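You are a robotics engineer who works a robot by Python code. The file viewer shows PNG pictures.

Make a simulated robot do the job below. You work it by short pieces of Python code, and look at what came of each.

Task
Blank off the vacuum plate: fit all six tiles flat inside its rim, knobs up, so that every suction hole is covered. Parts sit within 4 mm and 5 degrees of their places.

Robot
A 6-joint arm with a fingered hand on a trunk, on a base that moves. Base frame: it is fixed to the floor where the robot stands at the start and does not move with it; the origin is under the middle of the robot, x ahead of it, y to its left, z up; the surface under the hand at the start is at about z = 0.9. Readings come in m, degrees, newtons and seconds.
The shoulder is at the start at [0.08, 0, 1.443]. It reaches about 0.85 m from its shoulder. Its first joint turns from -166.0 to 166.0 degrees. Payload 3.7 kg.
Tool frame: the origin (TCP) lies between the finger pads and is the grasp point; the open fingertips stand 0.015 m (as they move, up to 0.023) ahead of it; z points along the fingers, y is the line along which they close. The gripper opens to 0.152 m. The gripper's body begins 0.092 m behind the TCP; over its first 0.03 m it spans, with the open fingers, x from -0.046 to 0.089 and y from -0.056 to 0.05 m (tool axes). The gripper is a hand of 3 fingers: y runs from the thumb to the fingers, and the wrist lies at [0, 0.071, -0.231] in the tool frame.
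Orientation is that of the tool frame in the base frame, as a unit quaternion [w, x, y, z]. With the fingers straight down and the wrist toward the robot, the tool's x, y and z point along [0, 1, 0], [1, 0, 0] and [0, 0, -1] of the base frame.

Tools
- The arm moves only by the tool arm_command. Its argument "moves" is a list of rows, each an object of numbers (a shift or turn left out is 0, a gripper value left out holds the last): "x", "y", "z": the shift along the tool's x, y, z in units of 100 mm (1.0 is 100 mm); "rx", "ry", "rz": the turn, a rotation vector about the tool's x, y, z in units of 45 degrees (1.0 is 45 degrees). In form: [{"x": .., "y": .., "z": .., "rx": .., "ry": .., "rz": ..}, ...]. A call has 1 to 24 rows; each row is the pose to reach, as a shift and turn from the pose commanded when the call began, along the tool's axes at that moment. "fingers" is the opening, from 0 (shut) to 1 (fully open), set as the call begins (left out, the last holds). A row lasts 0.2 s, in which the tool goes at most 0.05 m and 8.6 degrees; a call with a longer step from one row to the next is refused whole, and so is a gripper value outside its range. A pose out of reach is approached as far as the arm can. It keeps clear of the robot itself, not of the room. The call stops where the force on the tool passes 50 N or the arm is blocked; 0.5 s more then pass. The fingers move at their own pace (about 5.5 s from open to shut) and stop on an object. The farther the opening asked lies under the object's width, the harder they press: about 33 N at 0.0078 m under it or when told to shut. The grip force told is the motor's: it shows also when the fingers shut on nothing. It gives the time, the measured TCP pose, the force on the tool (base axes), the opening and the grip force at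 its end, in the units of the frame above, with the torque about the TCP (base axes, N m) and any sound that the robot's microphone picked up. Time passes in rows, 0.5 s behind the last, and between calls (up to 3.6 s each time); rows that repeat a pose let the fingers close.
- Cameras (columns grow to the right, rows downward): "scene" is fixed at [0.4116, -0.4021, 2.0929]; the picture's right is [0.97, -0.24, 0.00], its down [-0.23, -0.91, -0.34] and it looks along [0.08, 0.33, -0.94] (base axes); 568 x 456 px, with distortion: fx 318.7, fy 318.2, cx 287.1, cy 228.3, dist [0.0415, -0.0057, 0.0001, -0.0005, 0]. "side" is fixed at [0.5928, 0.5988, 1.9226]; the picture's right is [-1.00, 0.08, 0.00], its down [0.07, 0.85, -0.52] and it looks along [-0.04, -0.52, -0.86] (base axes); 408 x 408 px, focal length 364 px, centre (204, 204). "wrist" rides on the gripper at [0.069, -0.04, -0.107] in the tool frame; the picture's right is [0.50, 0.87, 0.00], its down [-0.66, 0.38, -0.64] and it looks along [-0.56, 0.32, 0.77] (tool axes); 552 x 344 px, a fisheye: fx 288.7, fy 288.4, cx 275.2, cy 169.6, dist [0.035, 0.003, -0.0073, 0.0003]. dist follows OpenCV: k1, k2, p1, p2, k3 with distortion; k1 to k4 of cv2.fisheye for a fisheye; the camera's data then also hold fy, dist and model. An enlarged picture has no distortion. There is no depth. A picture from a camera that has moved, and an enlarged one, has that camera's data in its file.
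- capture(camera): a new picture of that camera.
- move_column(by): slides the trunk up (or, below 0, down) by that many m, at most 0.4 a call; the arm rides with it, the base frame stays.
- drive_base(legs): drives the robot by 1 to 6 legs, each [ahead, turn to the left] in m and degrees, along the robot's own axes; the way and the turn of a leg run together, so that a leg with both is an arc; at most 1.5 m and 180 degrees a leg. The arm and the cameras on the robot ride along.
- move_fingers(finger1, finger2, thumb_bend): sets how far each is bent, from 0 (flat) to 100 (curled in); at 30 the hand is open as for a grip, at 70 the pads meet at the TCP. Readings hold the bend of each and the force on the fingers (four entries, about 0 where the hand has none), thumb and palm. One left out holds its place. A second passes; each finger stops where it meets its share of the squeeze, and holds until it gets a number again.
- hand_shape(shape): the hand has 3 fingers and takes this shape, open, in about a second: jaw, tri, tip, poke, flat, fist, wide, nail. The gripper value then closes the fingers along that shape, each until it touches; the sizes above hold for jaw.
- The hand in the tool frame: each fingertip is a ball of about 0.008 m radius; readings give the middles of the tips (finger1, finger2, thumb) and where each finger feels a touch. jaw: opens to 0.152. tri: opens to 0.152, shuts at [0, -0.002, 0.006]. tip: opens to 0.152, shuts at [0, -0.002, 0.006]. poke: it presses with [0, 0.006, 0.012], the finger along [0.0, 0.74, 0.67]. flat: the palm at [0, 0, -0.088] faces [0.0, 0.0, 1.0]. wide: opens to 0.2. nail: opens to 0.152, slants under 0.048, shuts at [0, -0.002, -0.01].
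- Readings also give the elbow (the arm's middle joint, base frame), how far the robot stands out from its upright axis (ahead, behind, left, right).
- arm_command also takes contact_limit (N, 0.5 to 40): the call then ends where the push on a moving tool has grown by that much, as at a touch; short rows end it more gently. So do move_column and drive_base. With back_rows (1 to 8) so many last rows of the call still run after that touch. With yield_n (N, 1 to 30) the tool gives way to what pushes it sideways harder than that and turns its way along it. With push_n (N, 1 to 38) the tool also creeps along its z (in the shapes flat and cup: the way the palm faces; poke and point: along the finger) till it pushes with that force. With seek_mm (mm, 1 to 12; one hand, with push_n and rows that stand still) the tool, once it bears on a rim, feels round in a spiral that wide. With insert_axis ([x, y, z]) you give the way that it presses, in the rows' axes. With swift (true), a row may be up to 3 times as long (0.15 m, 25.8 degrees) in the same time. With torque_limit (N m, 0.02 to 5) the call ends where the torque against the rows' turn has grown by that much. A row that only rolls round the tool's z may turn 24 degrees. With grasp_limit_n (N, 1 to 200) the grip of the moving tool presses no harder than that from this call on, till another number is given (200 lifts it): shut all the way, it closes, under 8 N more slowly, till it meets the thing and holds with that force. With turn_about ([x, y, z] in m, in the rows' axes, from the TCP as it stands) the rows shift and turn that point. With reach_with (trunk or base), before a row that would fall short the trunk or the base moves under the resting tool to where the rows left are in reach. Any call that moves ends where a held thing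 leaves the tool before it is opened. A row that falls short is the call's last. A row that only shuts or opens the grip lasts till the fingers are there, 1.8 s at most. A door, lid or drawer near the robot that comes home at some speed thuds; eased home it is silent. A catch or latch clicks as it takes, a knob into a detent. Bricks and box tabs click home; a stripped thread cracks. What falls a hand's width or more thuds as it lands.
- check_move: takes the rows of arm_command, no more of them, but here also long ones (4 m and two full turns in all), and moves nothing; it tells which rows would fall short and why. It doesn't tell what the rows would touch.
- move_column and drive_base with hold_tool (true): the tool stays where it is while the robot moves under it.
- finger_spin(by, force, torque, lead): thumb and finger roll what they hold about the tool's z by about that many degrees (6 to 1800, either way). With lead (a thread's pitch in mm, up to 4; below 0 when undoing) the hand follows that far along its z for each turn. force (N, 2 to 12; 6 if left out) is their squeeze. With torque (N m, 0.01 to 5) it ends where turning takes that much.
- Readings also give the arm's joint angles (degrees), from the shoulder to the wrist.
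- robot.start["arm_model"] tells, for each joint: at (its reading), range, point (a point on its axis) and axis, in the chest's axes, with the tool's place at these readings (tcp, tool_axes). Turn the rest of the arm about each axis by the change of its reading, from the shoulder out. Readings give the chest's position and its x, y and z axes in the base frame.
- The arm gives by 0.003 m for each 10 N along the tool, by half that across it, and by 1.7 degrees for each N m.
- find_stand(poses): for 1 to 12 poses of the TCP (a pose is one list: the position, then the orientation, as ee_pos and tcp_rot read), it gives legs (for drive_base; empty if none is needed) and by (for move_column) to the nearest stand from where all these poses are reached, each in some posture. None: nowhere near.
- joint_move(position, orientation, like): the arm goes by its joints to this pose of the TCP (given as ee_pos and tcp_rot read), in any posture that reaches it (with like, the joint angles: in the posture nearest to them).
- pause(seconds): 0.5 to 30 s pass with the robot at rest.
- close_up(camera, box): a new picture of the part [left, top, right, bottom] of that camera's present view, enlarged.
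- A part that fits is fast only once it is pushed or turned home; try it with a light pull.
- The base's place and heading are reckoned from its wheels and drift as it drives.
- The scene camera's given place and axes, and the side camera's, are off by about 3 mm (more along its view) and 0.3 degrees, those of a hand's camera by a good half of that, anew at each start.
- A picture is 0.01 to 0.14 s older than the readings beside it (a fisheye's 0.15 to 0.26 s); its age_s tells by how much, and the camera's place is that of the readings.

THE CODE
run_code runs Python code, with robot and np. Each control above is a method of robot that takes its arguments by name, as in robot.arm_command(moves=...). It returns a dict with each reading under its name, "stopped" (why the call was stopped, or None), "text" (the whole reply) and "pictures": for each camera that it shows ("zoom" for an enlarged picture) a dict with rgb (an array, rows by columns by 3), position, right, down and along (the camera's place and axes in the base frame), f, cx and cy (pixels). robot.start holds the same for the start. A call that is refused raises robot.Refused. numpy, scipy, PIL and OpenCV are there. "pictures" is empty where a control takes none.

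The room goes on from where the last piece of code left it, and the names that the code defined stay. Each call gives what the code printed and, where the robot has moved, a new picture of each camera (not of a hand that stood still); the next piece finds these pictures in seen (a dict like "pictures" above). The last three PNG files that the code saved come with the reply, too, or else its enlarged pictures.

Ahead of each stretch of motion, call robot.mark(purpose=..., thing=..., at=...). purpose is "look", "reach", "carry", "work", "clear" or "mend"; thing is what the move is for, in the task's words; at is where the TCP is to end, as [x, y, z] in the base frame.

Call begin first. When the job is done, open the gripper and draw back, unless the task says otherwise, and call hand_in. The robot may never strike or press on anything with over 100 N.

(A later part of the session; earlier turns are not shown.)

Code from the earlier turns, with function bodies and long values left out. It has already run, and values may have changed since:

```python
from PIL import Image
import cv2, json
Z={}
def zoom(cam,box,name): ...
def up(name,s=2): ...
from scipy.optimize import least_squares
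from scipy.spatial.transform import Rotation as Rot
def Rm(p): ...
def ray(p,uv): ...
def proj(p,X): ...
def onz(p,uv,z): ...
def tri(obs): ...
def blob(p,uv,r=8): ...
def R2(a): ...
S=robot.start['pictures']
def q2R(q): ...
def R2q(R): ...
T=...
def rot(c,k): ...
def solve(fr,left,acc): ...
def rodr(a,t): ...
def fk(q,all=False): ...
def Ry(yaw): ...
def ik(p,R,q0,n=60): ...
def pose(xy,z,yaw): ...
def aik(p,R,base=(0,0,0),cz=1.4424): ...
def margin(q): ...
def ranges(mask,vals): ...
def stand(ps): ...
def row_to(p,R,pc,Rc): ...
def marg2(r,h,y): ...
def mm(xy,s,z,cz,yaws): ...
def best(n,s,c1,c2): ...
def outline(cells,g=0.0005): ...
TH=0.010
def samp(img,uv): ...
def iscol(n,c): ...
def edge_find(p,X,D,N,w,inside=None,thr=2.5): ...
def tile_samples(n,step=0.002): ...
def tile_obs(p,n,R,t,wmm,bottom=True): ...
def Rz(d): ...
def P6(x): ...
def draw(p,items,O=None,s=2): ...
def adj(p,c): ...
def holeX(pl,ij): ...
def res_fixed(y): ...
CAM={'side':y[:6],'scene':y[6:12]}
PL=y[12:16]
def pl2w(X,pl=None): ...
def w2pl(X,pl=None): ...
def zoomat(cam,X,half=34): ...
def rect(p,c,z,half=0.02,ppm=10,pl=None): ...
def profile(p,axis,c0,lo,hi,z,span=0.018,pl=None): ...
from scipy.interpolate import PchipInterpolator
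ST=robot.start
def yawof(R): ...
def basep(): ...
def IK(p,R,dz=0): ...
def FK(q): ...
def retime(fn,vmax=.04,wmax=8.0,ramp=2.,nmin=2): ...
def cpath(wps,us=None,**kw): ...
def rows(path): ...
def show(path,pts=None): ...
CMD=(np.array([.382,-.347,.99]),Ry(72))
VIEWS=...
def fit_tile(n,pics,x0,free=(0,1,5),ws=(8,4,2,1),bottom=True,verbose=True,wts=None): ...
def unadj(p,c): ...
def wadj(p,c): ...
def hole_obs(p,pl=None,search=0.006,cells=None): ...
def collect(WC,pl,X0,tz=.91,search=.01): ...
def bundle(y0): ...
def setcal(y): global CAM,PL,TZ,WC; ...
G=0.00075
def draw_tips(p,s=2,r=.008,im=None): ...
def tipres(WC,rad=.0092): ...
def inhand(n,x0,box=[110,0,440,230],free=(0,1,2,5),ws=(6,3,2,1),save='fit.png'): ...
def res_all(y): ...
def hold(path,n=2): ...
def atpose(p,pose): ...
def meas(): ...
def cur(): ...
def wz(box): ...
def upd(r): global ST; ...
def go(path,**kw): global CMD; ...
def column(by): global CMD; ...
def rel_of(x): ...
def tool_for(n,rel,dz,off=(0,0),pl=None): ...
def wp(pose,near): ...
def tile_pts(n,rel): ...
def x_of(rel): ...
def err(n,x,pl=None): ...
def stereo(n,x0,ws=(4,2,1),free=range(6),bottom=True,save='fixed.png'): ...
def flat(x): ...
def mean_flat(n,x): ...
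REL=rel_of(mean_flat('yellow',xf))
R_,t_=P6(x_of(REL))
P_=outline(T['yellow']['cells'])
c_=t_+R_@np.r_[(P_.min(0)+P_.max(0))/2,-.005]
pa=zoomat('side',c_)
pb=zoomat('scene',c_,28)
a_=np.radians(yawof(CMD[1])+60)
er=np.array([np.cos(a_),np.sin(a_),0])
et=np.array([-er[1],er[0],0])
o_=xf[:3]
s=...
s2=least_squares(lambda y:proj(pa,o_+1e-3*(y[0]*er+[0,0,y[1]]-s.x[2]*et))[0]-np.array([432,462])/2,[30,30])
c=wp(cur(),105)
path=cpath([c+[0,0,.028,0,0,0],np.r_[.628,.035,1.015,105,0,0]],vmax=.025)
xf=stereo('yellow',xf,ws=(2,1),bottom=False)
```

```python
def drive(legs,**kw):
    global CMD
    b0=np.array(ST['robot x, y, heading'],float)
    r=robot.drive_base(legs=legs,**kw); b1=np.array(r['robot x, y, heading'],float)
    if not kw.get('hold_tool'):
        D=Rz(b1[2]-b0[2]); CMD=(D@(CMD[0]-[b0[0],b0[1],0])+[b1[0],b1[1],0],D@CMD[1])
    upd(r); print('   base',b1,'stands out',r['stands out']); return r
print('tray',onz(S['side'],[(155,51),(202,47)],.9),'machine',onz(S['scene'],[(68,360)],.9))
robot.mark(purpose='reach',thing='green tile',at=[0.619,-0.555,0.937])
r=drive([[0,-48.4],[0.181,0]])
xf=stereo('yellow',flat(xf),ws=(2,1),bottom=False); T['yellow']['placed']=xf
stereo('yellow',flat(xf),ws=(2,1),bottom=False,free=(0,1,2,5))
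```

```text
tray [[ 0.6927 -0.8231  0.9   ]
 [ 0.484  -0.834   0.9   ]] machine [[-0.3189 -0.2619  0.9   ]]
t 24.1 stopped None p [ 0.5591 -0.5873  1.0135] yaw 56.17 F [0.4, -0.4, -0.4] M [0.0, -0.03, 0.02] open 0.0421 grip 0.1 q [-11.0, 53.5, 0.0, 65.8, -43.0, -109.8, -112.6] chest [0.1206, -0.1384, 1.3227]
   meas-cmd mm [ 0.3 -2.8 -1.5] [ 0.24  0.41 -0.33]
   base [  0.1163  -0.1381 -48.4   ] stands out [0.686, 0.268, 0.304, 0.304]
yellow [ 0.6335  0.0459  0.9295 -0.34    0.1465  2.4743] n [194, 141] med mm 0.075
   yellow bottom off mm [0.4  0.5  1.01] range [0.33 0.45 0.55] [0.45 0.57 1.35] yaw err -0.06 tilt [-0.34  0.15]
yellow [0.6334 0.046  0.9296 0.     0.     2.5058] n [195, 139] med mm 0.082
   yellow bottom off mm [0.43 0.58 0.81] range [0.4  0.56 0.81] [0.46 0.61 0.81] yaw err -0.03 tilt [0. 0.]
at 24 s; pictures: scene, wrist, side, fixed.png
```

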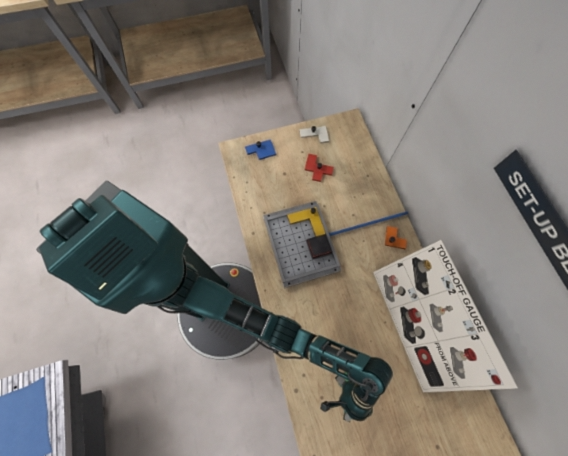

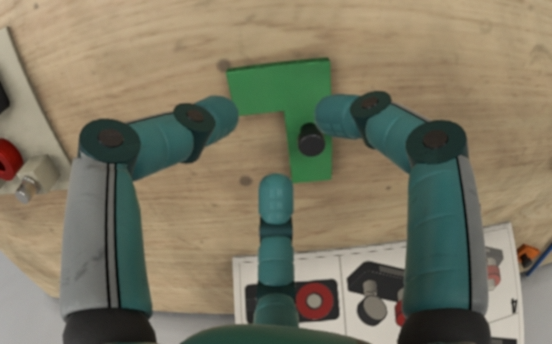

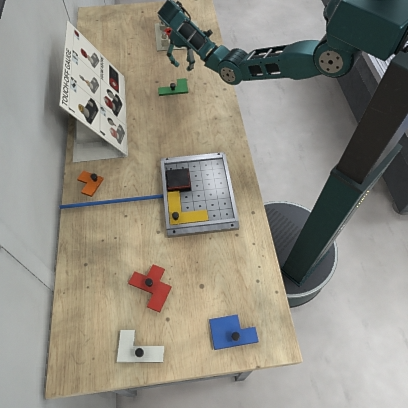

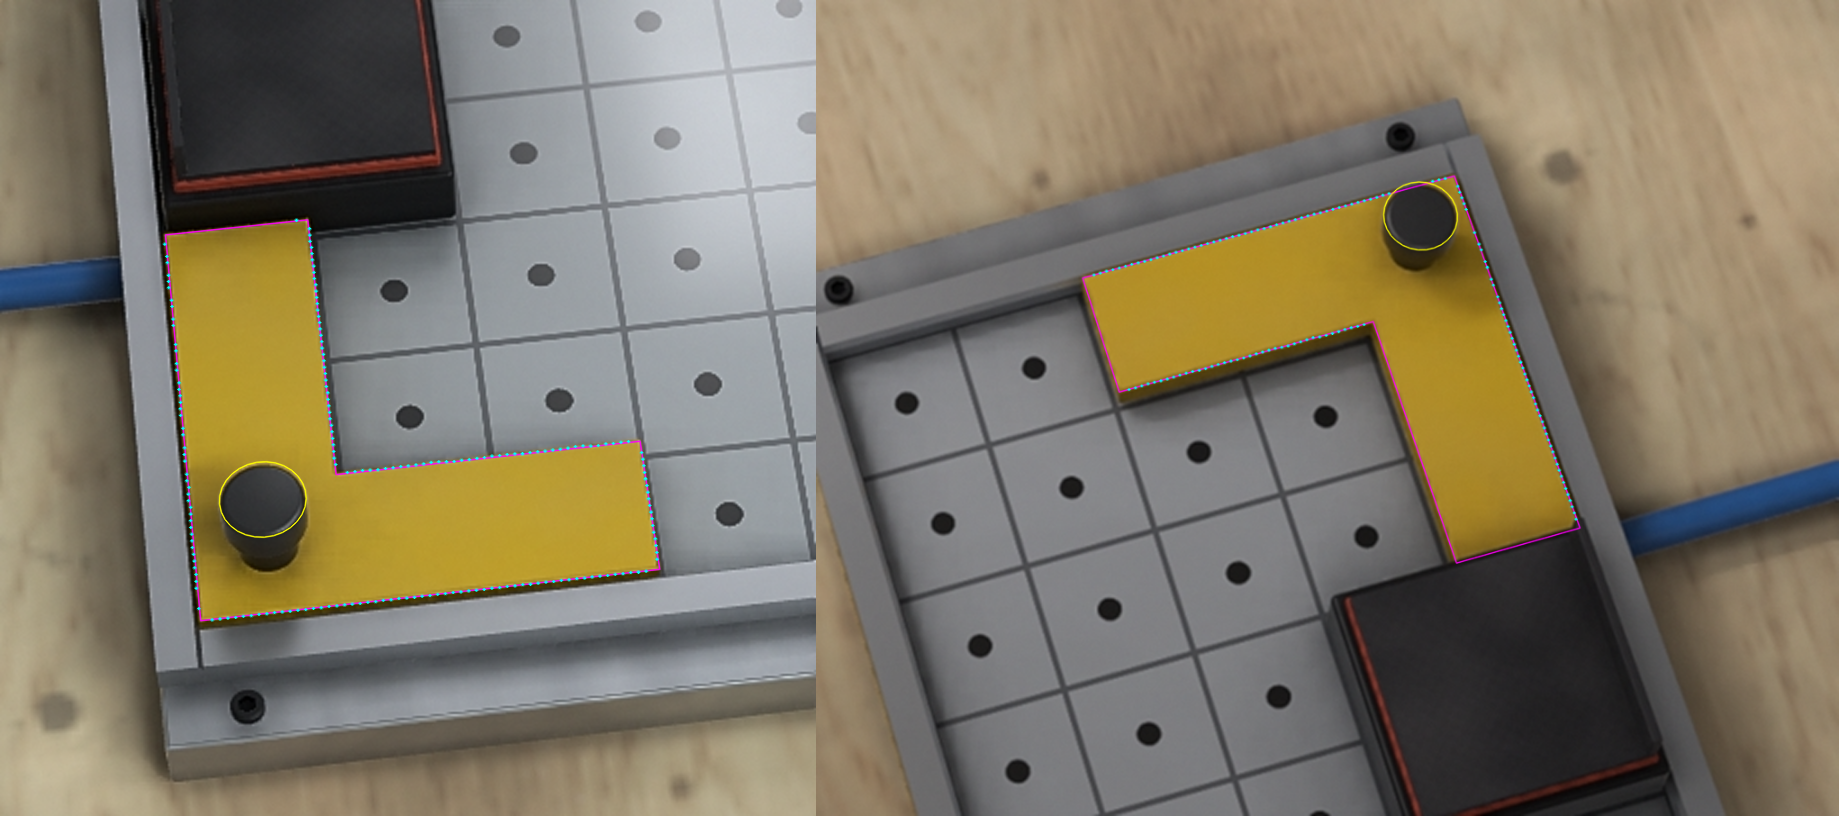

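```python
upd(robot.pause(seconds=0.5))
xg=stereo('green',np.r_[T['green']['xy'],TZ,0,0,T['green']['yaw']],free=(0,1,2,5),save=None)
xw,pw=inhand('green',xg,box=[210,45,360,195],ws=(10,6,3,2,1),free=(0,1,5))
fit_tile('green',[pw],xw,free=(0,1,2,5),ws=(2,1))
po=wadj(wz([502,230,552,280]),WC); xo,_=fit_tile('orange',[po],np.r_[T['orange']['xy'],TZ,0,0,T['orange']['yaw']],ws=(10,6,3,2,1)); print(T['orange']['xy'])
print(ST['chest axes'],basep())
T['green']['goal']=holeX(PL,T['green']['cell'])[0,:2]
for yaw in [50,56,62,68,74]:
    print(yaw,IK(np.r_[xg[:2],.937],Ry(yaw)),IK(np.r_[T['green']['goal'],.955],Ry(yaw+179),.1),IK(np.r_[T['green']['goal'],1.0],Ry(yaw+179),.1))
```

```text
t 24.6 stopped None p [ 0.5594 -0.585   1.0131] yaw 56.03 F [0.08, 0.31, 0.1] M [-0.02, -0.01, 0.01] open 0.0421 grip 0.1 q [-11.0, 53.5, 0.0, 65.8, -43.0, -109.8, -112.6] chest [0.1199, -0.137, 1.3233]
   meas-cmd mm [ 0.6 -0.5 -1.9] [ 0.07  0.22 -0.47]
green [ 0.6191 -0.5546  0.9095  0.      0.      3.4594] n [226, 5] med mm 0.12
   green bottom off mm [  26.05 -558.45  -19.26] range [ -79.24 -638.29  -19.26] [ 158.37 -479.38  -19.26] yaw err -179.07 tilt [0. 0.]
green [ 0.6148 -0.5603  0.9095  0.      0.      3.4484] n [196] med mm 0.146
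head centre in tool mm [-33.4  51.1  86.5] tips centre [0.2 0.6 5.6] tile axis in tool [-0. -0.]
green [ 0.6143 -0.5602  0.9108  0.      0.      3.3956] n [195] med mm 0.116
orange [  0.8934  -0.1417   0.9098   0.       0.     -26.498 ] n [63] med mm 0.036
[ 0.8981 -0.1354]
[[0.6591, -0.7521, -0.0007], [0.7521, 0.6591, 0.0], [0.0005, -0.0005, 1.0]] ((0.1199, -0.137, np.float64(-48.77041783563169)), 1.3233)
50 [-17.1135  60.5614   0.      33.0402 -39.9842 -98.1182 -85.9117] [-66.1603  11.9904   0.     105.2977  19.8847 -82.2144 151.9597] [-66.1603  15.0935   0.     111.4495  19.6965 -90.9249 155.0958]
56 [-17.1827  57.4138   0.      39.8939 -40.345  -97.138  -92.8739] [-65.1853  12.6603   0.     104.3396  23.7668 -84.2564 146.0506] [-65.1853  15.7219   0.     110.4834  23.6678 -92.6872 149.7512]
62 [-17.175   54.8769   0.      45.343  -40.1406 -95.5209 -99.3254] [-64.3113  13.4416   0.     103.2099  27.3273 -86.5895 140.3489] [-64.3113  16.4543   0.     109.3465  27.3754 -94.7196 144.5493]
68 [ -17.0874   52.6969    0.       49.9734  -39.4215  -93.5824 -105.4965] [-63.5481  14.3224   0.     101.9207  30.5462 -89.164  134.8495] [-63.5481  17.2797   0.     108.0521  30.7958 -96.9856 139.4888]
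74 [ -16.9177   50.7728    0.       54.021   -38.2206  -91.4759 -111.5016] [-62.9024  15.2901   0.     100.4852  33.4122 -91.9326 129.5366] [-62.9024  18.1861   0.     106.6145  33.9118 -99.4493 134.5605]
at 25 s; pictures: scene, wrist, side, fit.png
```

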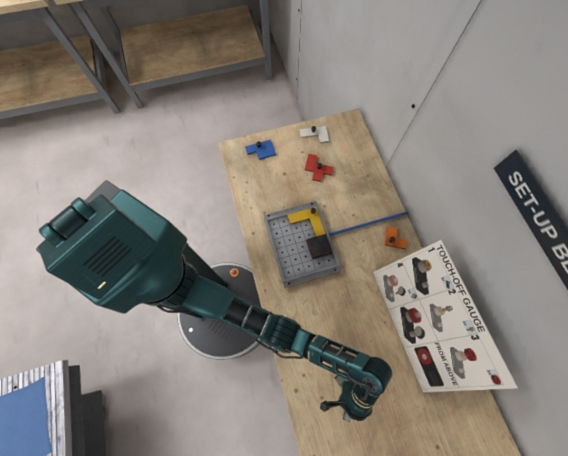

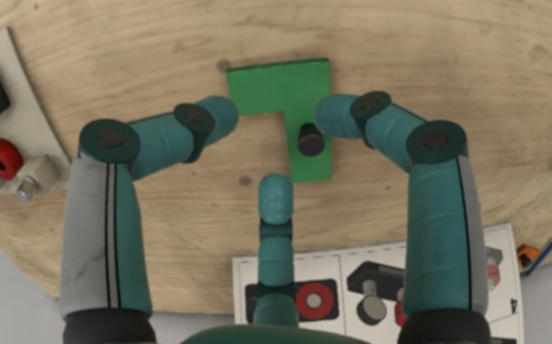

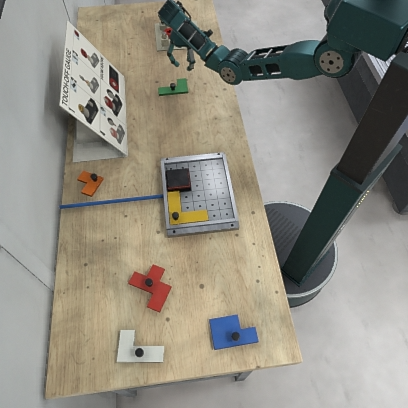

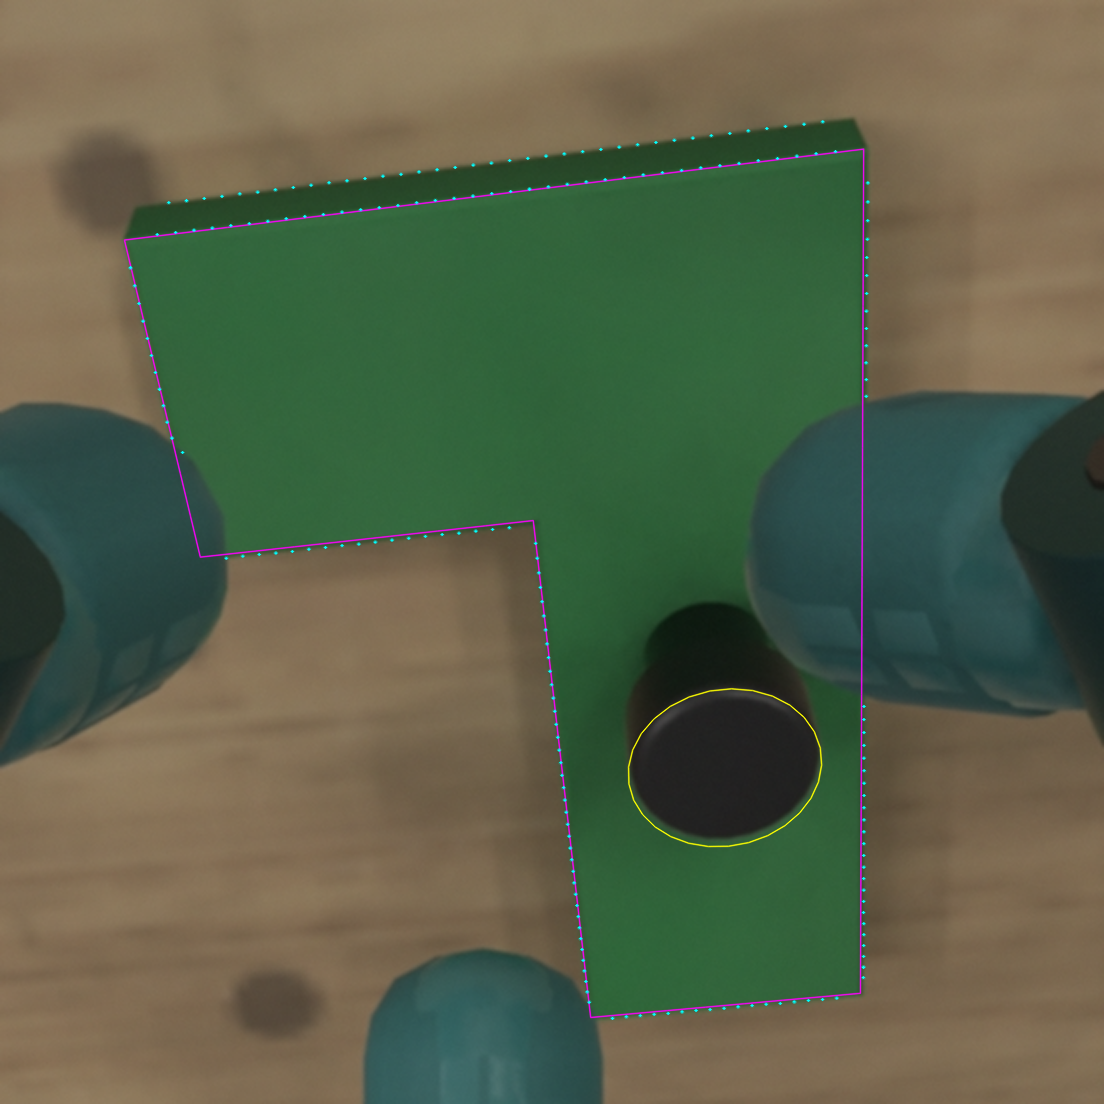

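```python
CMD=(CMD[0]+[.0046,.0057,-.0005],CMD[1])
def basep():
    c=np.array(ST['chest position']); a=ST['chest axes'][0]; o=CMD[0]-meas()[0]
    return (c[0]+o[0],c[1]+o[1],np.degrees(np.arctan2(a[1],a[0]))),c[2]
HC=np.array([-.0014,.0005,.007])
def grasp_pose(x,R): return x[:3]+[0,0,.019]-R@HC,R
def head_in_tool(x):
    pp,R=cur(); Rt,t=P6(x); return R.T@(t+Rt@[0,0,.019]-pp)
g=wp(grasp_pose(xg,Ry(55)),55)
robot.mark(purpose='reach',thing='green tile',at=[float(a) for a in g[:3]])
path=cpath([g+[-.003,-.001,.03,0,0,0],g],vmax=.025,ramp=2.5); show(path)
go(hold(path,1))
xw,pw=inhand('green',xg,box=[90,0,460,220],free=(0,1,2,5))
e=head_in_tool(xw)-HC
if np.abs(e).max()<.0025:
    go([cur()],fingers=0.0)
    xw,pw=inhand('green',xw,box=[90,0,460,220],free=(0,1,2,5))
    xg=stereo('green',xw,free=(0,1,2,5))
```

```text
[ 0.571 -0.575  1.01 ] yaw 56 tilt 0 low 1.004 [ -12.   53.    0.   65.  -43. -109. -111.]
[ 0.586 -0.568  0.999] yaw 56 tilt 0 low 0.993 [ -13.   54.    0.   60.  -42. -108. -107.]
[ 0.603 -0.56   0.985] yaw 55 tilt 0 low 0.979 [ -15.   56.    0.   53.  -42. -105. -102.]
[ 0.615 -0.555  0.964] yaw 55 tilt 0 low 0.958 [ -16.   57.    0.   46.  -41. -102.  -97.]
[ 0.617 -0.554  0.945] yaw 55 tilt 0 low 0.939 [-16.  57.   0.  42. -41. -99. -94.]
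[ 0.618 -0.554  0.936] yaw 55 tilt 0 low 0.929 [-16.  57.   0.  40. -40. -97. -93.]
t 26.1 stopped None p [ 0.6143 -0.5611  0.9363] yaw 54.83 F [0.3, 0.6, 0.2] M [0.01, 0.0, -0.01] open 0.0421 grip 0.2 q [-16.4, 58.6, 0.0, 37.2, -40.2, -96.6, -91.9] chest [0.1196, -0.1355, 1.3227]
   meas-cmd mm [-3.3 -6.9  0.8] [ 0.25  0.4  -0.17]
green [ 0.619  -0.5549  0.909   0.      0.      3.0843] n [165] med mm 0.051
head centre in tool mm [-1.5  0.2  7.5] tips centre [0.2 0.6 5.6] tile axis in tool [0. 0.]
t 27.8 stopped None p [ 0.6129 -0.5608  0.9332] yaw 54.83 F [0.07, -0.18, 0.06] M [0.01, -0.05, 0.04] open 0.0172 grip 32.9 q [-16.3, 58.5, 0.0, 37.3, -40.2, -96.5, -91.9] chest [0.1196, -0.1356, 1.3227]
   meas-cmd mm [-4.7 -6.6 -2.3] [ 0.25  0.4  -0.17]
   > touch: [[0.0087, 0.0053, 0.0062], [-0.0082, 0.0055, 0.0059], [-0.001, -0.0095, 0.0063]]
green [ 0.6193 -0.5542  0.9109  0.      0.      3.4342] n [140] med mm 0.044
head centre in tool mm [-1.3  0.9  5.7] tips centre [0.6 0.5 5.5] tile axis in tool [0. 0.]
green [ 0.6195 -0.5543  0.9098  0.      0.      3.8593] n [191, 64] med mm 0.099
   green bottom off mm [  26.64 -558.14  -18.98] range [ -78.92 -638.34  -18.98] [ 158.94 -478.62  -18.98] yaw err -178.67 tilt [0. 0.]
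at 28 s; pictures: scene, wrist, side, fit.png, fixed.png
```

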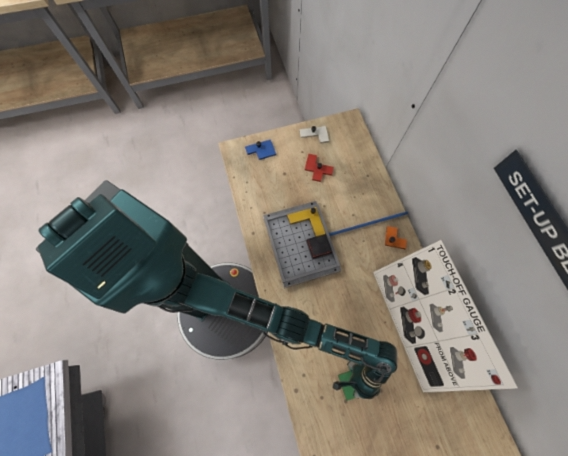

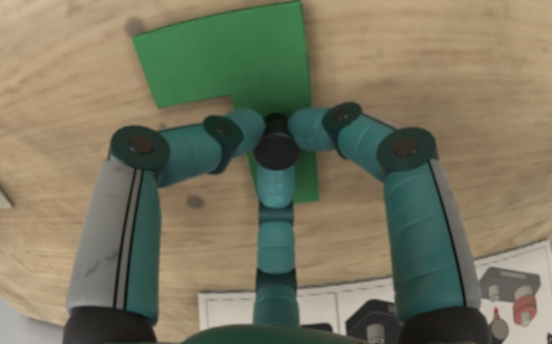

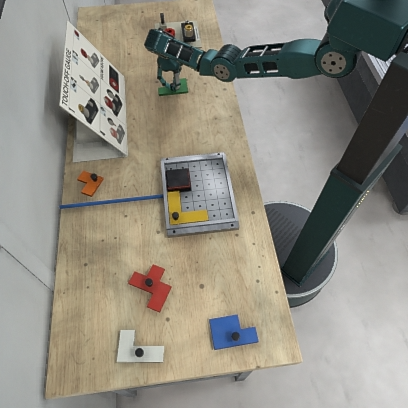

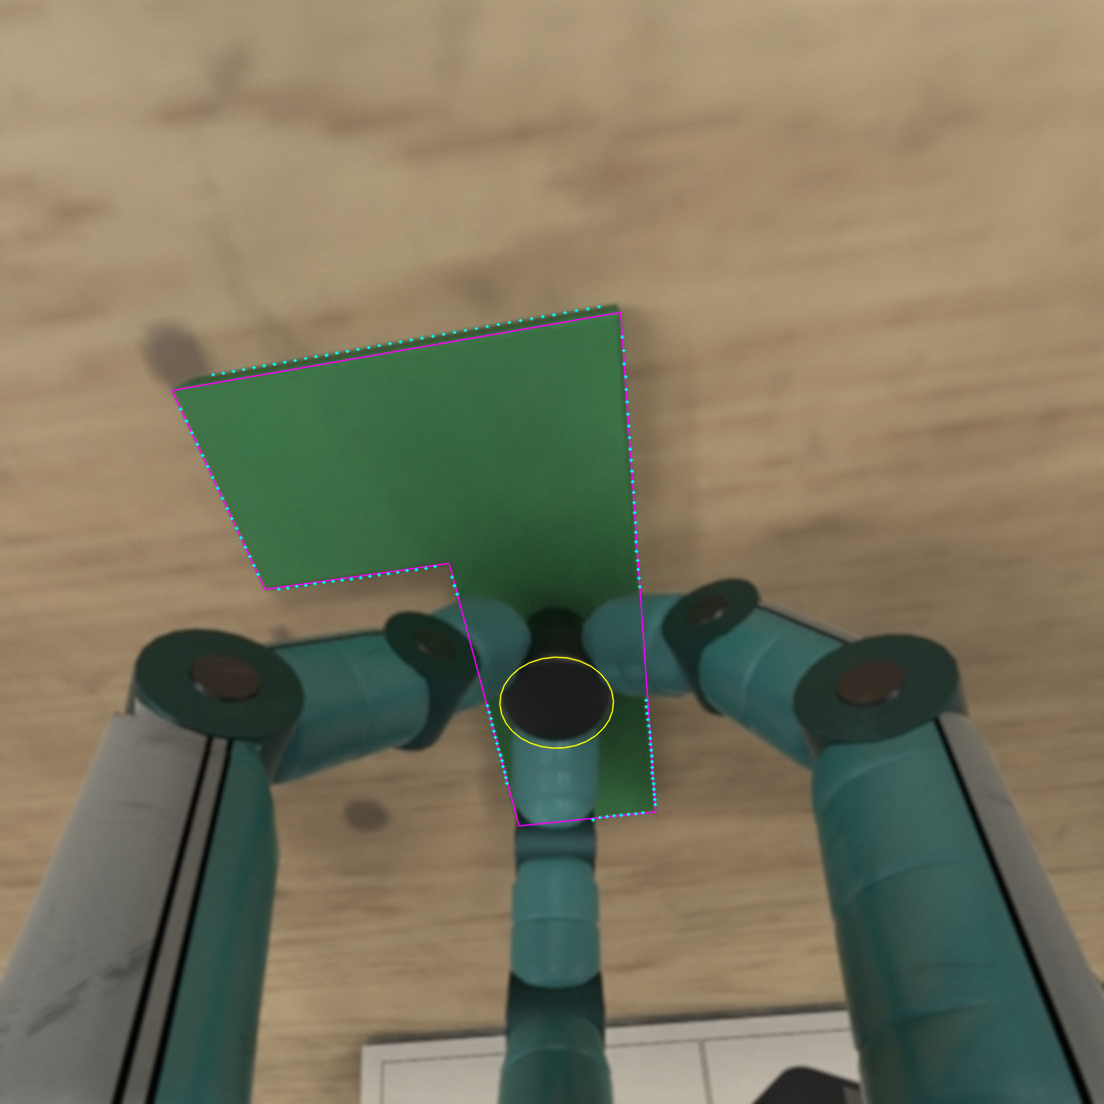

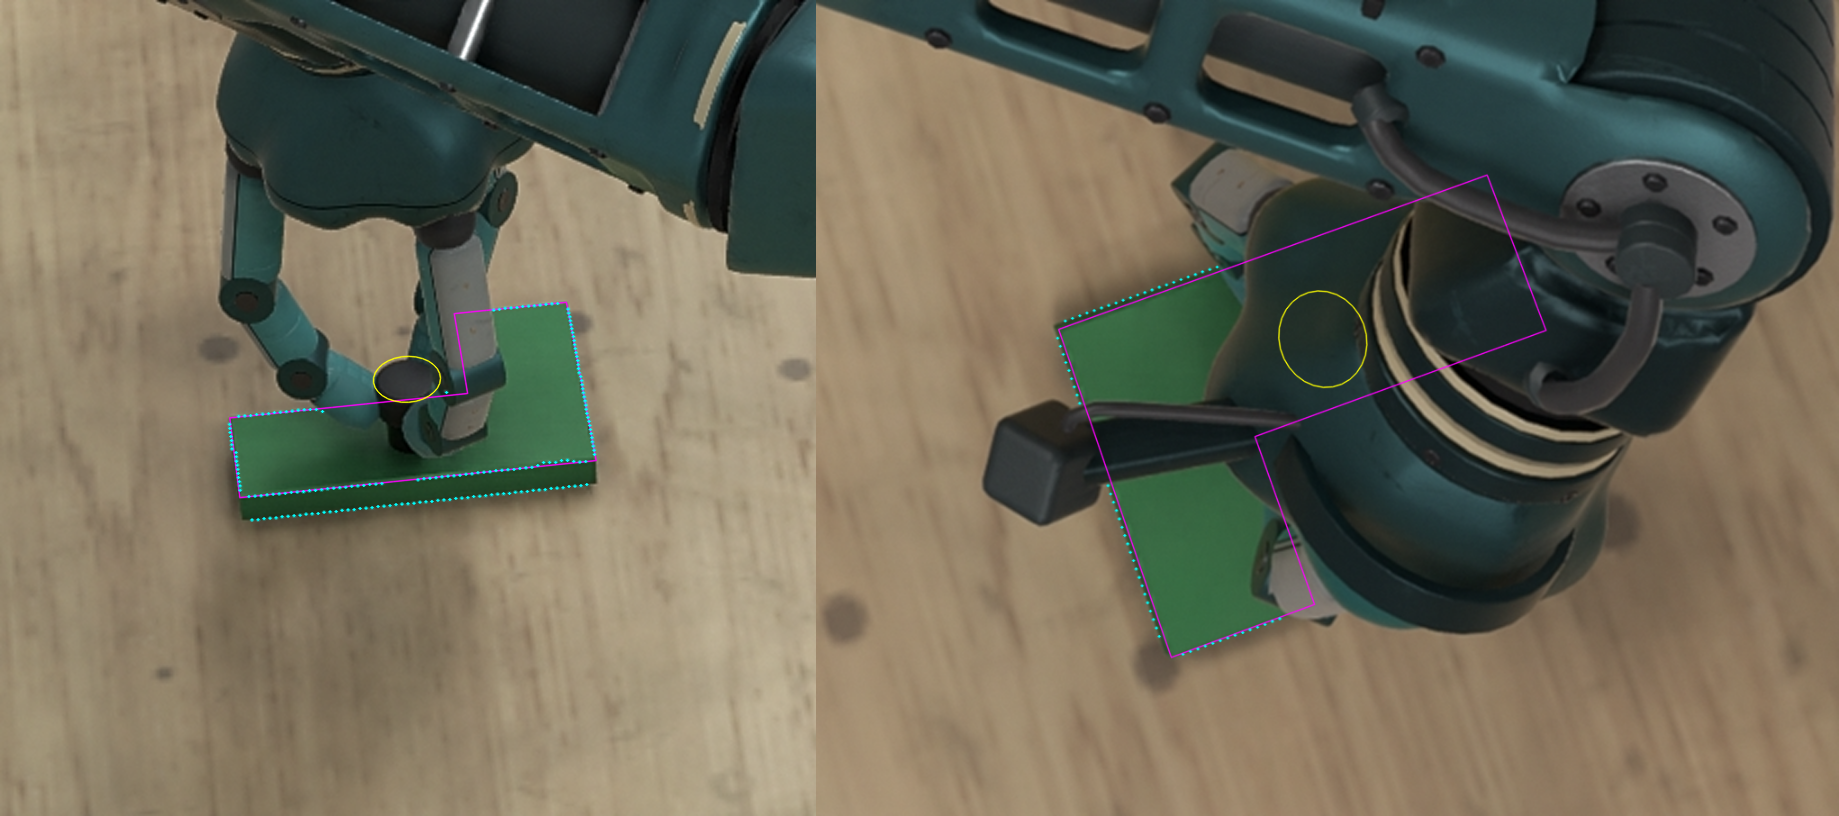

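```python
REL=rel_of(xg)
robot.mark(purpose='carry',thing='green tile',at=[float(a) for a in tool_for('green',REL,0)[0]])
column(0.10)
def spin_path(wps,q6min=-110,**kw):
    """smooth path through wps; the hand leans outward as far as the wrist's range asks"""
    p,R=cur(); W=np.array([wp((p,R),wps[0][3])]+[np.r_[w,0,0][:6] for w in wps],float)
    us=kw.pop('us',np.linspace(0,1,len(W))); f=PchipInterpolator(us,W)
    b,cz=basep(); sh=np.array(b[:2])+Rz(b[2])[:2,0]*.08
    def pose_(u,t):
        w=f(u); d=w[:2]-sh; d/=np.linalg.norm(d)
        return w[:3],rodr(np.array([d[1],-d[0],0]),np.radians(t))@Rot.from_rotvec(np.radians([w[4],w[5],0])).as_matrix()@Ry(w[3])
    U=np.linspace(0,1,41); need=[]
    for u in U:
        for t in range(0,80):
            q=IK(*pose_(u,t))
            if q is not None and q[5]>=q6min and q[3]>28: break
        need.append(t)
    need=np.array(need); print('lean needed',need)
    bestb=None
    for um in np.arange(.2,.81,.025):
        sh_=PchipInterpolator([0,um,1],[0,1,0])(U); m=(need[1:-1]/sh_[1:-1]).max()
        if bestb is None or m<bestb[0]: bestb=(m,um)
    tf=PchipInterpolator([0,bestb[1],1],[0,bestb[0],0])
    return retime(lambda u:pose_(u,float(tf(u))),**kw)
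w=wp(tool_for('green',REL,.045,off=(-2,3)),-125); print(w)
path=spin_path([(.685,-.36,1.045,-5),(.655,-.17,1.055,-70),w],us=[0,.33,.67,1],wmax=10,ramp=3); show(path,tile_pts('green',REL)); print(len(path))
print(robot.check_move(moves=rows(path[:24]))['text'])
```

```text
t 29.7 stopped None p [ 0.6122 -0.5616  1.0337] yaw 54.83 F [-0.1, -0.7, -1.1] M [0.0, -0.03, -0.02] open 0.0172 grip 33.0 q [-16.3, 58.5, 0.0, 37.3, -40.2, -96.5, -92.0] chest [0.1194, -0.1363, 1.4212]
   meas-cmd mm [-5.4 -7.4 -1.8] [ 0.21  0.29 -0.17]
   > touch: [[0.0088, 0.006, 0.006], [-0.0097, 0.0054, 0.0057], [-0.0006, -0.0092, 0.0057]]
[   0.5564   -0.0352    0.9995 -126.3276    0.        0.    ]
lean needed [ 0  0  0  1  2  3 34 39 43 46 49 51 53 54 56 56 57 57 57 56 55 54 52 50 47 44 40 36 31 26 21 16 10  4  0  0  0  0  0  0  0]
[ 0.621 -0.548  1.036] yaw 53 tilt 3 low 0.997 [ -17.   54.    0.   47.  -41. -100.  -91.]
[ 0.628 -0.535  1.036] yaw 49 tilt 8 low 0.993 [ -19.   50.    0.   56.  -41. -103.  -87.]
[ 0.638 -0.517  1.037] yaw 44 tilt 16 low 0.986 [ -21.   44.    0.   68.  -42. -106.  -79.]
[ 0.648 -0.498  1.038] yaw 38 tilt 24 low 0.981 [ -23.   39.    0.   76.  -41. -107.  -71.]
[ 0.657 -0.478  1.039] yaw 32 tilt 32 low 0.977 [ -25.   34.    0.   84.  -38. -108.  -61.]
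[ 0.665 -0.458  1.04 ] yaw 26 tilt 39 low 0.976 [ -27.   30.    0.   90.  -35. -108.  -51.]
[ 0.672 -0.437  1.041] yaw 19 tilt 46 low 0.972 [ -29.   26.    0.   95.  -31. -107.  -41.]
[ 0.678 -0.414  1.042] yaw 12 tilt 51 low 0.965 [ -31.   23.    0.   99.  -25. -106.  -31.]
[ 0.683 -0.39   1.043] yaw 5 tilt 56 low 0.960 [ -32.   20.    0.  102.  -19. -105.  -21.]
[ 0.685 -0.364  1.045] yaw -4 tilt 57 low 0.957 [ -33.   19.    0.  105.  -11. -106.  -12.]
[ 0.684 -0.338  1.046] yaw -12 tilt 57 low 0.957 [ -33.   18.    0.  107.   -3. -108.   -4.]
[ 0.683 -0.313  1.048] yaw -20 tilt 57 low 0.960 [ -34.   17.    0.  109.    5. -109.    5.]
[ 0.68  -0.287  1.049] yaw -29 tilt 57 low 0.966 [ -34.   16.    0.  111.   13. -109.   15.]
[ 0.676 -0.262  1.051] yaw -37 tilt 56 low 0.974 [ -35.   14.    0.  113.   21. -108.   24.]
[ 0.672 -0.238  1.053] yaw -46 tilt 56 low 0.984 [ -35.   13.    0.  114.   28. -106.   33.]
[ 0.666 -0.214  1.054] yaw -54 tilt 54 low 0.989 [ -36.   12.    0.  116.   35. -104.   43.]
[ 0.661 -0.191  1.055] yaw -62 tilt 52 low 0.996 [ -38.   11.    0.  116.   41. -101.   52.]
[ 0.655 -0.168  1.055] yaw -71 tilt 49 low 0.993 [-39.  10.   0. 117.  45. -97.  62.]
[ 0.647 -0.147  1.053] yaw -79 tilt 46 low 0.988 [-41.   9.   0. 118.  47. -94.  72.]
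[ 0.637 -0.127  1.049] yaw -87 tilt 42 low 0.982 [-44.   8.   0. 119.  48. -91.  83.]
[ 0.625 -0.108  1.043] yaw -94 tilt 36 low 0.976 [-46.   8.   0. 119.  47. -88.  94.]
[ 0.612 -0.09   1.035] yaw -102 tilt 30 low 0.972 [-50.   8.   0. 120.  45. -87. 106.]
[ 0.598 -0.074  1.027] yaw -109 tilt 23 low 0.969 [-53.   9.   0. 119.  40. -86. 119.]
[ 0.584 -0.06   1.018] yaw -115 tilt 16 low 0.966 [-57.  10.   0. 118.  35. -87. 130.]
[ 0.57  -0.047  1.008] yaw -121 tilt 8 low 0.964 [-61.  12.   0. 116.  29. -90. 141.]
[ 0.561 -0.039  1.002] yaw -125 tilt 3 low 0.964 [-64.  14.   0. 114.  25. -92. 148.]
[ 0.556 -0.035  1.   ] yaw -126 tilt 0 low 0.964 [-65.  15.   0. 112.  23. -93. 151.]
27
every row is in reach
fingertips at the last pose, as now bent (base frame): [[0.592, -0.078, 1.015], [0.57, -0.067, 1.009], [0.59, -0.052, 1.017]]
at 30 s; pictures: scene, wrist, side
```

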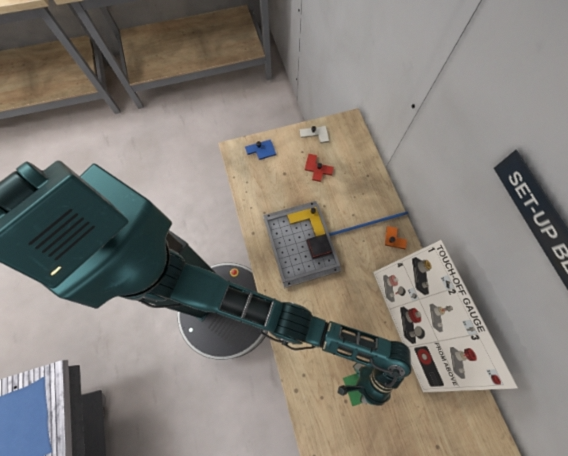

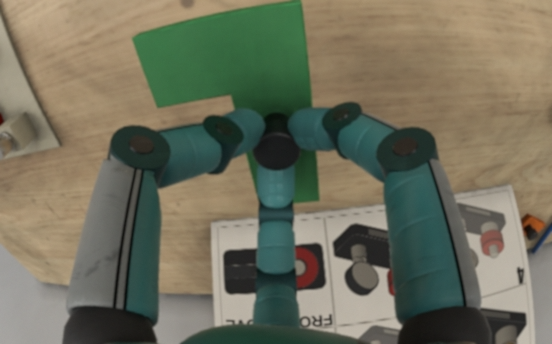

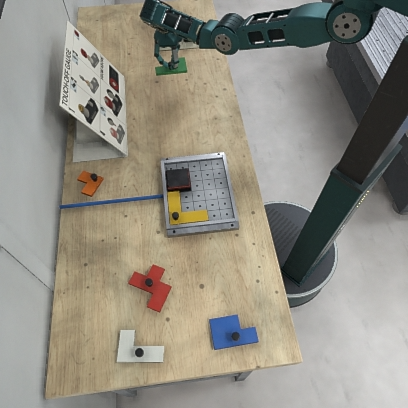

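```python
SG=np.array([[0.7916,-0.2338,0.905],[0.9442,-0.2269,1.1642],[0.9656,-0.6462,1.1631],[0.8168,-0.6516,0.905]])
uu,vv=np.meshgrid(np.linspace(0,1,40),np.linspace(0,1,50)); SGP=SG[0]+uu.reshape(-1,1)*(SG[1]-SG[0])+vv.reshape(-1,1)*(SG[3]-SG[0])
from scipy.spatial import cKDTree
SGT=cKDTree(SGP)
HAND=np.array([[0,.071,-.231,.065],[0,.03,-.18,.05],[0,0,-.115,.055],[.072,-.042,-.112,.025]]+[[r*np.cos(a),r*np.sin(a),z,.012] for a in np.radians([30,150,270]) for r,z in [(.06,-.032),(.047,-.006),(.03,.006)]])
def boxd(X,lo,hi): return np.linalg.norm(np.maximum(0,np.maximum(np.array(lo)-X,X-np.array(hi))),axis=1)
def show(path,pts=None):
    B=HAND if pts is None else np.vstack([HAND,np.c_[np.concatenate([np.linspace(a,b,8) for a,b in zip(pts,np.roll(pts,-1,0))]),np.zeros(8*len(pts))]])
    for a,b in path:
        q=IK(a,b); X=B[:,:3]@b.T+a; Xp=w2pl(X)
        dw=np.minimum(boxd(Xp,[.1,.02,0],[.18,.1,.029]),boxd(Xp,[.17,.025,0],[.176,.095,.043]))
        print(a.round(3),'yaw %.0f tilt %.0f'%(yawof(b),np.degrees(np.arccos(min(1,-b[2,2])))),'low %.3f sign %.3f wp %.3f'%((X[:,2]-B[:,3]).min(),(SGT.query(X)[0]-B[:,3]).min(),(dw-B[:,3]).min()),None if q is None else q.round(0))
def jpath(qs,end,us,**kw):
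    p0_,R0_=cur(); Q=np.array([IK(p0_,R0_)]+list(qs)+[IK(*end)]); f=PchipInterpolator(us,Q)
    e0=p0_-FK(Q[0])[0]; e1=end[0]-FK(Q[-1])[0]
    def fn(u):
        if u>=1: return end
        p,R=FK(f(u)); return p+e0*(1-u)+e1*u,R
    P=retime(fn,**kw); P[-1]=end; return P
end=tool_for('green',REL,.045,off=(-3,4))
path=jpath([[-21,57,0,36,0,-110,0],[-40,54,0,45,40,-100,92],[-59,30,0,92,30,-96,138]],end,[0,.3,.6,.85,1],wmax=10.5,vmax=.05,ramp=3); show(path,tile_pts('green',REL)); print(len(path))
print(robot.check_move(moves=rows(path[:24]))['text'])
```

```text
[ 0.622 -0.55   1.032] yaw 52 tilt 2 low 0.994 sign 0.156 wp 0.364 [-16.  57.   0.  40. -39. -98. -90.]
[ 0.63  -0.541  1.026] yaw 46 tilt 5 low 0.984 sign 0.145 wp 0.353 [ -16.   57.    0.   39.  -36. -100.  -83.]
[ 0.642 -0.529  1.019] yaw 37 tilt 10 low 0.971 sign 0.130 wp 0.339 [ -17.   57.    0.   38.  -31. -102.  -72.]
[ 0.654 -0.519  1.014] yaw 27 tilt 14 low 0.961 sign 0.118 wp 0.328 [ -17.   57.    0.   37.  -27. -104.  -62.]
[ 0.666 -0.509  1.01 ] yaw 17 tilt 17 low 0.953 sign 0.109 wp 0.319 [ -17.   57.    0.   37.  -22. -106.  -51.]
[ 0.677 -0.499  1.008] yaw 7 tilt 19 low 0.947 sign 0.103 wp 0.301 [ -18.   57.    0.   37.  -17. -108.  -39.]
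[ 0.686 -0.49   1.006] yaw -3 tilt 21 low 0.943 sign 0.100 wp 0.281 [ -19.   57.    0.   36.  -12. -109.  -28.]
[ 0.694 -0.48   1.005] yaw -14 tilt 22 low 0.940 sign 0.099 wp 0.263 [ -20.   57.    0.   36.   -7. -110.  -16.]
[ 0.701 -0.469  1.004] yaw -24 tilt 23 low 0.939 sign 0.101 wp 0.247 [ -21.   57.    0.   36.   -2. -110.   -4.]
[ 0.707 -0.456  1.003] yaw -35 tilt 23 low 0.939 sign 0.087 wp 0.234 [ -22.   57.    0.   36.    4. -110.    8.]
[ 0.717 -0.434  1.004] yaw -45 tilt 22 low 0.940 sign 0.072 wp 0.222 [ -24.   57.    0.   36.   10. -109.   21.]
[ 0.728 -0.404  1.005] yaw -56 tilt 20 low 0.945 sign 0.057 wp 0.212 [ -26.   57.    0.   37.   17. -108.   33.]
[ 0.737 -0.366  1.007] yaw -65 tilt 17 low 0.953 sign 0.044 wp 0.173 [ -28.   56.    0.   38.   24. -106.   46.]
[ 0.743 -0.321  1.011] yaw -75 tilt 13 low 0.963 sign 0.036 wp 0.136 [ -31.   56.    0.   40.   30. -104.   59.]
[ 0.745 -0.273  1.017] yaw -83 tilt 8 low 0.974 sign 0.032 wp 0.107 [ -35.   55.    0.   41.   36. -102.   73.]
[ 0.741 -0.224  1.022] yaw -91 tilt 2 low 0.985 sign 0.045 wp 0.077 [ -38.   54.    0.   44.   40. -101.   86.]
[ 0.728 -0.177  1.026] yaw -99 tilt 3 low 0.987 sign 0.078 wp 0.063 [-43.  52.   0.  49.  40. -99. 101.]
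[ 0.71  -0.131  1.025] yaw -105 tilt 5 low 0.985 sign 0.110 wp 0.032 [-48.  47.   0.  61.  37. -98. 115.]
[ 0.683 -0.09   1.023] yaw -111 tilt 4 low 0.983 sign 0.154 wp 0.027 [-54.  39.   0.  75.  34. -97. 126.]
[ 0.646 -0.058  1.021] yaw -116 tilt 2 low 0.982 sign 0.200 wp 0.023 [-58.  32.   0.  89.  31. -96. 136.]
[ 0.602 -0.038  1.012] yaw -122 tilt 1 low 0.975 sign 0.236 wp 0.016 [-62.  23.   0. 102.  27. -95. 145.]
[ 0.571 -0.033  1.004] yaw -125 tilt 0 low 0.968 sign 0.254 wp 0.021 [-64.  18.   0. 109.  24. -94. 149.]
[ 0.555 -0.034  1.   ] yaw -126 tilt 0 low 0.964 sign 0.262 wp 0.017 [-65.  15.   0. 113.  23. -93. 151.]
23
would fall short: row 23 (row 23: joint 5 at its end (1 is at the shoulder); short by 0.014 m and 308.0 degrees; another posture of the arm reaches the last pose; with reach_with the robot looks for a place from which the rows are in reach)
fingertips at the last pose, as now bent (base frame): [[0.56, -0.054, 0.996], [0.539, -0.039, 0.995], [0.563, -0.028, 0.996]]
at 30 s; pictures: scene, wrist, side
```

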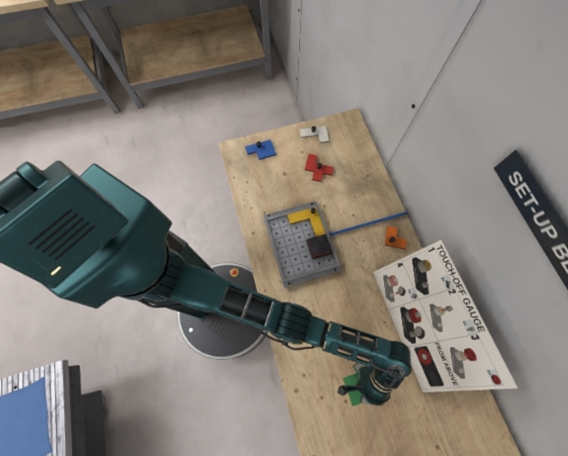

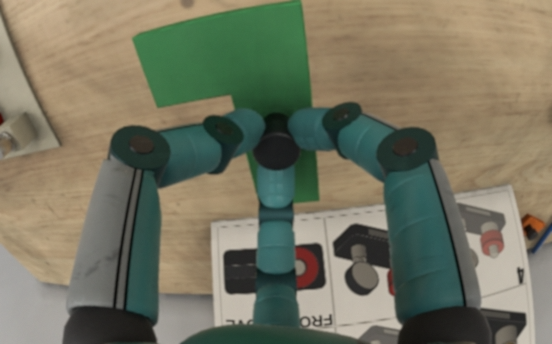

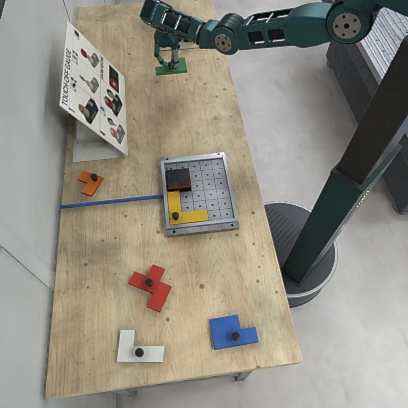

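```python
def rows(path):
    p,R=cur(); out=[]; prev=np.zeros(3)
    for a,b in path:
        r=row_to(a,b,p,R); v=np.array([r['rx'],r['ry'],r['rz']]); n=np.linalg.norm(v)
        if n>1e-6:
            v2=v*(n-8)/n
            if np.linalg.norm(v2-prev)<np.linalg.norm(v-prev): v=v2
        r['rx'],r['ry'],r['rz']=map(float,v); prev=v; out.append(r)
    return out
path=jpath([[-19,57,0,39,0,-110,0],[-32,51,0,52,38,-102,88],[-55,29,0,101,31,-100,136]],end,[0,.3,.6,.85,1],wmax=11.5,vmax=.052,ramp=3); show(path,tile_pts('green',REL)); print(len(path))
print(robot.check_move(moves=rows(path[:24]))['text'])
```

```text
[ 0.623 -0.55   1.033] yaw 52 tilt 2 low 0.995 sign 0.155 wp 0.365 [-16.  57.   0.  40. -39. -98. -89.]
[ 0.634 -0.543  1.029] yaw 45 tilt 6 low 0.986 sign 0.143 wp 0.355 [ -16.   57.    0.   40.  -36. -100.  -82.]
[ 0.649 -0.533  1.025] yaw 35 tilt 12 low 0.975 sign 0.128 wp 0.343 [ -16.   57.    0.   40.  -31. -102.  -71.]
[ 0.663 -0.524  1.023] yaw 25 tilt 16 low 0.967 sign 0.117 wp 0.335 [ -17.   57.    0.   39.  -26. -104.  -59.]
[ 0.675 -0.517  1.021] yaw 14 tilt 20 low 0.961 sign 0.110 wp 0.328 [ -17.   57.    0.   39.  -21. -106.  -47.]
[ 0.686 -0.51   1.021] yaw 3 tilt 23 low 0.956 sign 0.106 wp 0.308 [ -17.   57.    0.   39.  -15. -108.  -35.]
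[ 0.694 -0.504  1.02 ] yaw -9 tilt 25 low 0.953 sign 0.106 wp 0.291 [ -18.   57.    0.   39.  -10. -109.  -23.]
[ 0.701 -0.497  1.02 ] yaw -20 tilt 26 low 0.952 sign 0.109 wp 0.276 [ -18.   57.    0.   39.   -5. -110.  -10.]
[ 0.705 -0.489  1.019] yaw -32 tilt 26 low 0.951 sign 0.099 wp 0.265 [ -19.   57.    0.   39.    1. -110.    2.]
[ 0.712 -0.475  1.018] yaw -43 tilt 26 low 0.951 sign 0.085 wp 0.256 [ -20.   57.    0.   39.    7. -110.   15.]
[ 0.72  -0.454  1.018] yaw -55 tilt 24 low 0.954 sign 0.072 wp 0.251 [ -21.   56.    0.   40.   14. -108.   28.]
[ 0.729 -0.425  1.019] yaw -66 tilt 22 low 0.960 sign 0.059 wp 0.232 [ -23.   55.    0.   42.   21. -107.   41.]
[ 0.735 -0.39   1.021] yaw -77 tilt 18 low 0.968 sign 0.050 wp 0.198 [ -25.   55.    0.   44.   28. -105.   55.]
[ 0.738 -0.347  1.023] yaw -87 tilt 13 low 0.976 sign 0.044 wp 0.165 [ -28.   53.    0.   47.   34. -104.   69.]
[ 0.733 -0.301  1.025] yaw -96 tilt 7 low 0.984 sign 0.045 wp 0.130 [ -31.   51.    0.   51.   38. -102.   85.]
[ 0.724 -0.252  1.031] yaw -104 tilt 4 low 0.990 sign 0.053 wp 0.092 [ -36.   48.    0.   60.   37. -101.  101.]
[ 0.715 -0.203  1.042] yaw -109 tilt 4 low 1.002 sign 0.071 wp 0.071 [ -42.   43.    0.   72.   36. -101.  112.]
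[ 0.697 -0.156  1.053] yaw -112 tilt 5 low 1.013 sign 0.112 wp 0.057 [ -47.   38.    0.   84.   34. -101.  122.]
[ 0.669 -0.113  1.057] yaw -115 tilt 5 low 1.016 sign 0.159 wp 0.057 [ -52.   33.    0.   95.   33. -100.  130.]
[ 0.633 -0.079  1.047] yaw -118 tilt 4 low 1.008 sign 0.201 wp 0.050 [ -56.   27.    0.  103.   30. -100.  138.]
[ 0.594 -0.051  1.028] yaw -122 tilt 2 low 0.990 sign 0.236 wp 0.033 [-61.  21.   0. 109.  27. -97. 145.]
[ 0.568 -0.038  1.01 ] yaw -125 tilt 1 low 0.974 sign 0.254 wp 0.025 [-64.  17.   0. 112.  24. -95. 149.]
[ 0.555 -0.034  1.   ] yaw -126 tilt 0 low 0.964 sign 0.262 wp 0.017 [-65.  15.   0. 113.  23. -93. 151.]
23
every row is in reach
fingertips at the last pose, as now bent (base frame): [[0.56, -0.054, 0.996], [0.539, -0.039, 0.995], [0.563, -0.028, 0.996]]
at 30 s; pictures: scene, wrist, side
```

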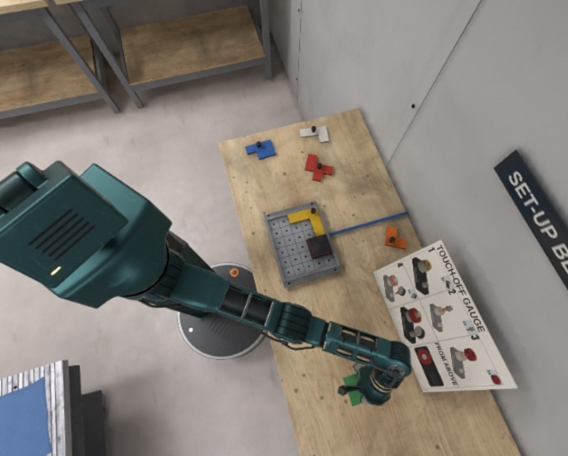

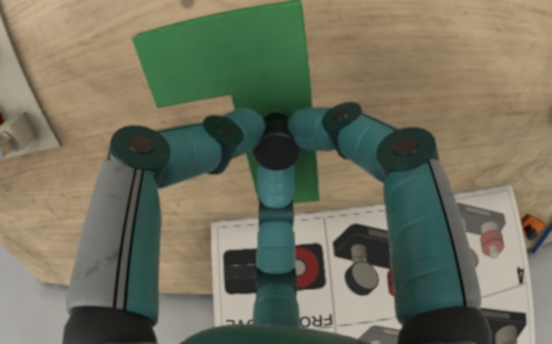

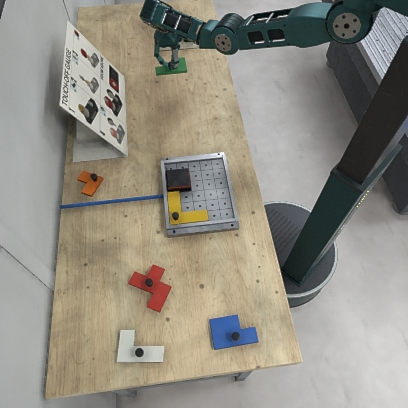

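```python
r=go(hold(path,1),swift=True)
upd(robot.pause(seconds=0.5))
print(x_of(REL))
xf=stereo('green',x_of(REL),ws=(8,4,2,1))
xw,pw=inhand('green',x_of(REL),box=[90,0,460,220],free=(0,1,2,5))
```

```text
t 34.8 stopped None p [ 0.555  -0.0404  0.9999] yaw -126.72 F [0.1, 0.1, -1.2] M [-0.02, 0.0, 0.0] open 0.0173 grip 33.5 q [-65.0, 15.4, 0.0, 111.4, 22.9, -92.9, 151.2] chest [0.1196, -0.1359, 1.4211]
   meas-cmd mm [-0.3 -6.1  0.4] [ 0.07  0.22 -0.4 ]
   > touch: [[0.0095, 0.0063, 0.0062], [-0.0089, 0.0046, 0.0068], [-0.0012, -0.0106, 0.0051]]
t 35.3 stopped None p [ 0.5552 -0.0407  1.    ] yaw -126.72 F [0.02, -0.15, -0.83] M [-0.02, 0.02, -0.02] open 0.0173 grip 32.4 q [-64.9, 15.5, 0.0, 111.4, 23.0, -93.0, 151.1] chest [0.1194, -0.136, 1.4211]
   meas-cmd mm [-0.1 -6.4  0.5] [ 0.07  0.22 -0.4 ]
   > touch: [[0.0087, 0.0059, 0.006], [-0.009, 0.0046, 0.0059], [-0.0012, -0.0108, 0.0063]]
[   0.5535   -0.0342    0.9738    0.        0.     -177.4683]
green [   0.5562   -0.0368    0.9758   -0.7102   -0.1239 -177.5531] n [191, 30] med mm 0.097
   green bottom off mm [-0.29  1.15 46.78] range [-0.35  1.07 46.31] [-0.24  1.25 47.35] yaw err -0.08 tilt [-0.71 -0.12]
green [   0.5538   -0.0344    0.9748    0.        0.     -177.9406] n [131] med mm 0.09
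head centre in tool mm [-1.2  1.   5.7] tips centre [0.6 0.5 5.5] tile axis in tool [0. 0.]
at 35 s; pictures: scene, wrist, side, fixed.png, fit.png
```

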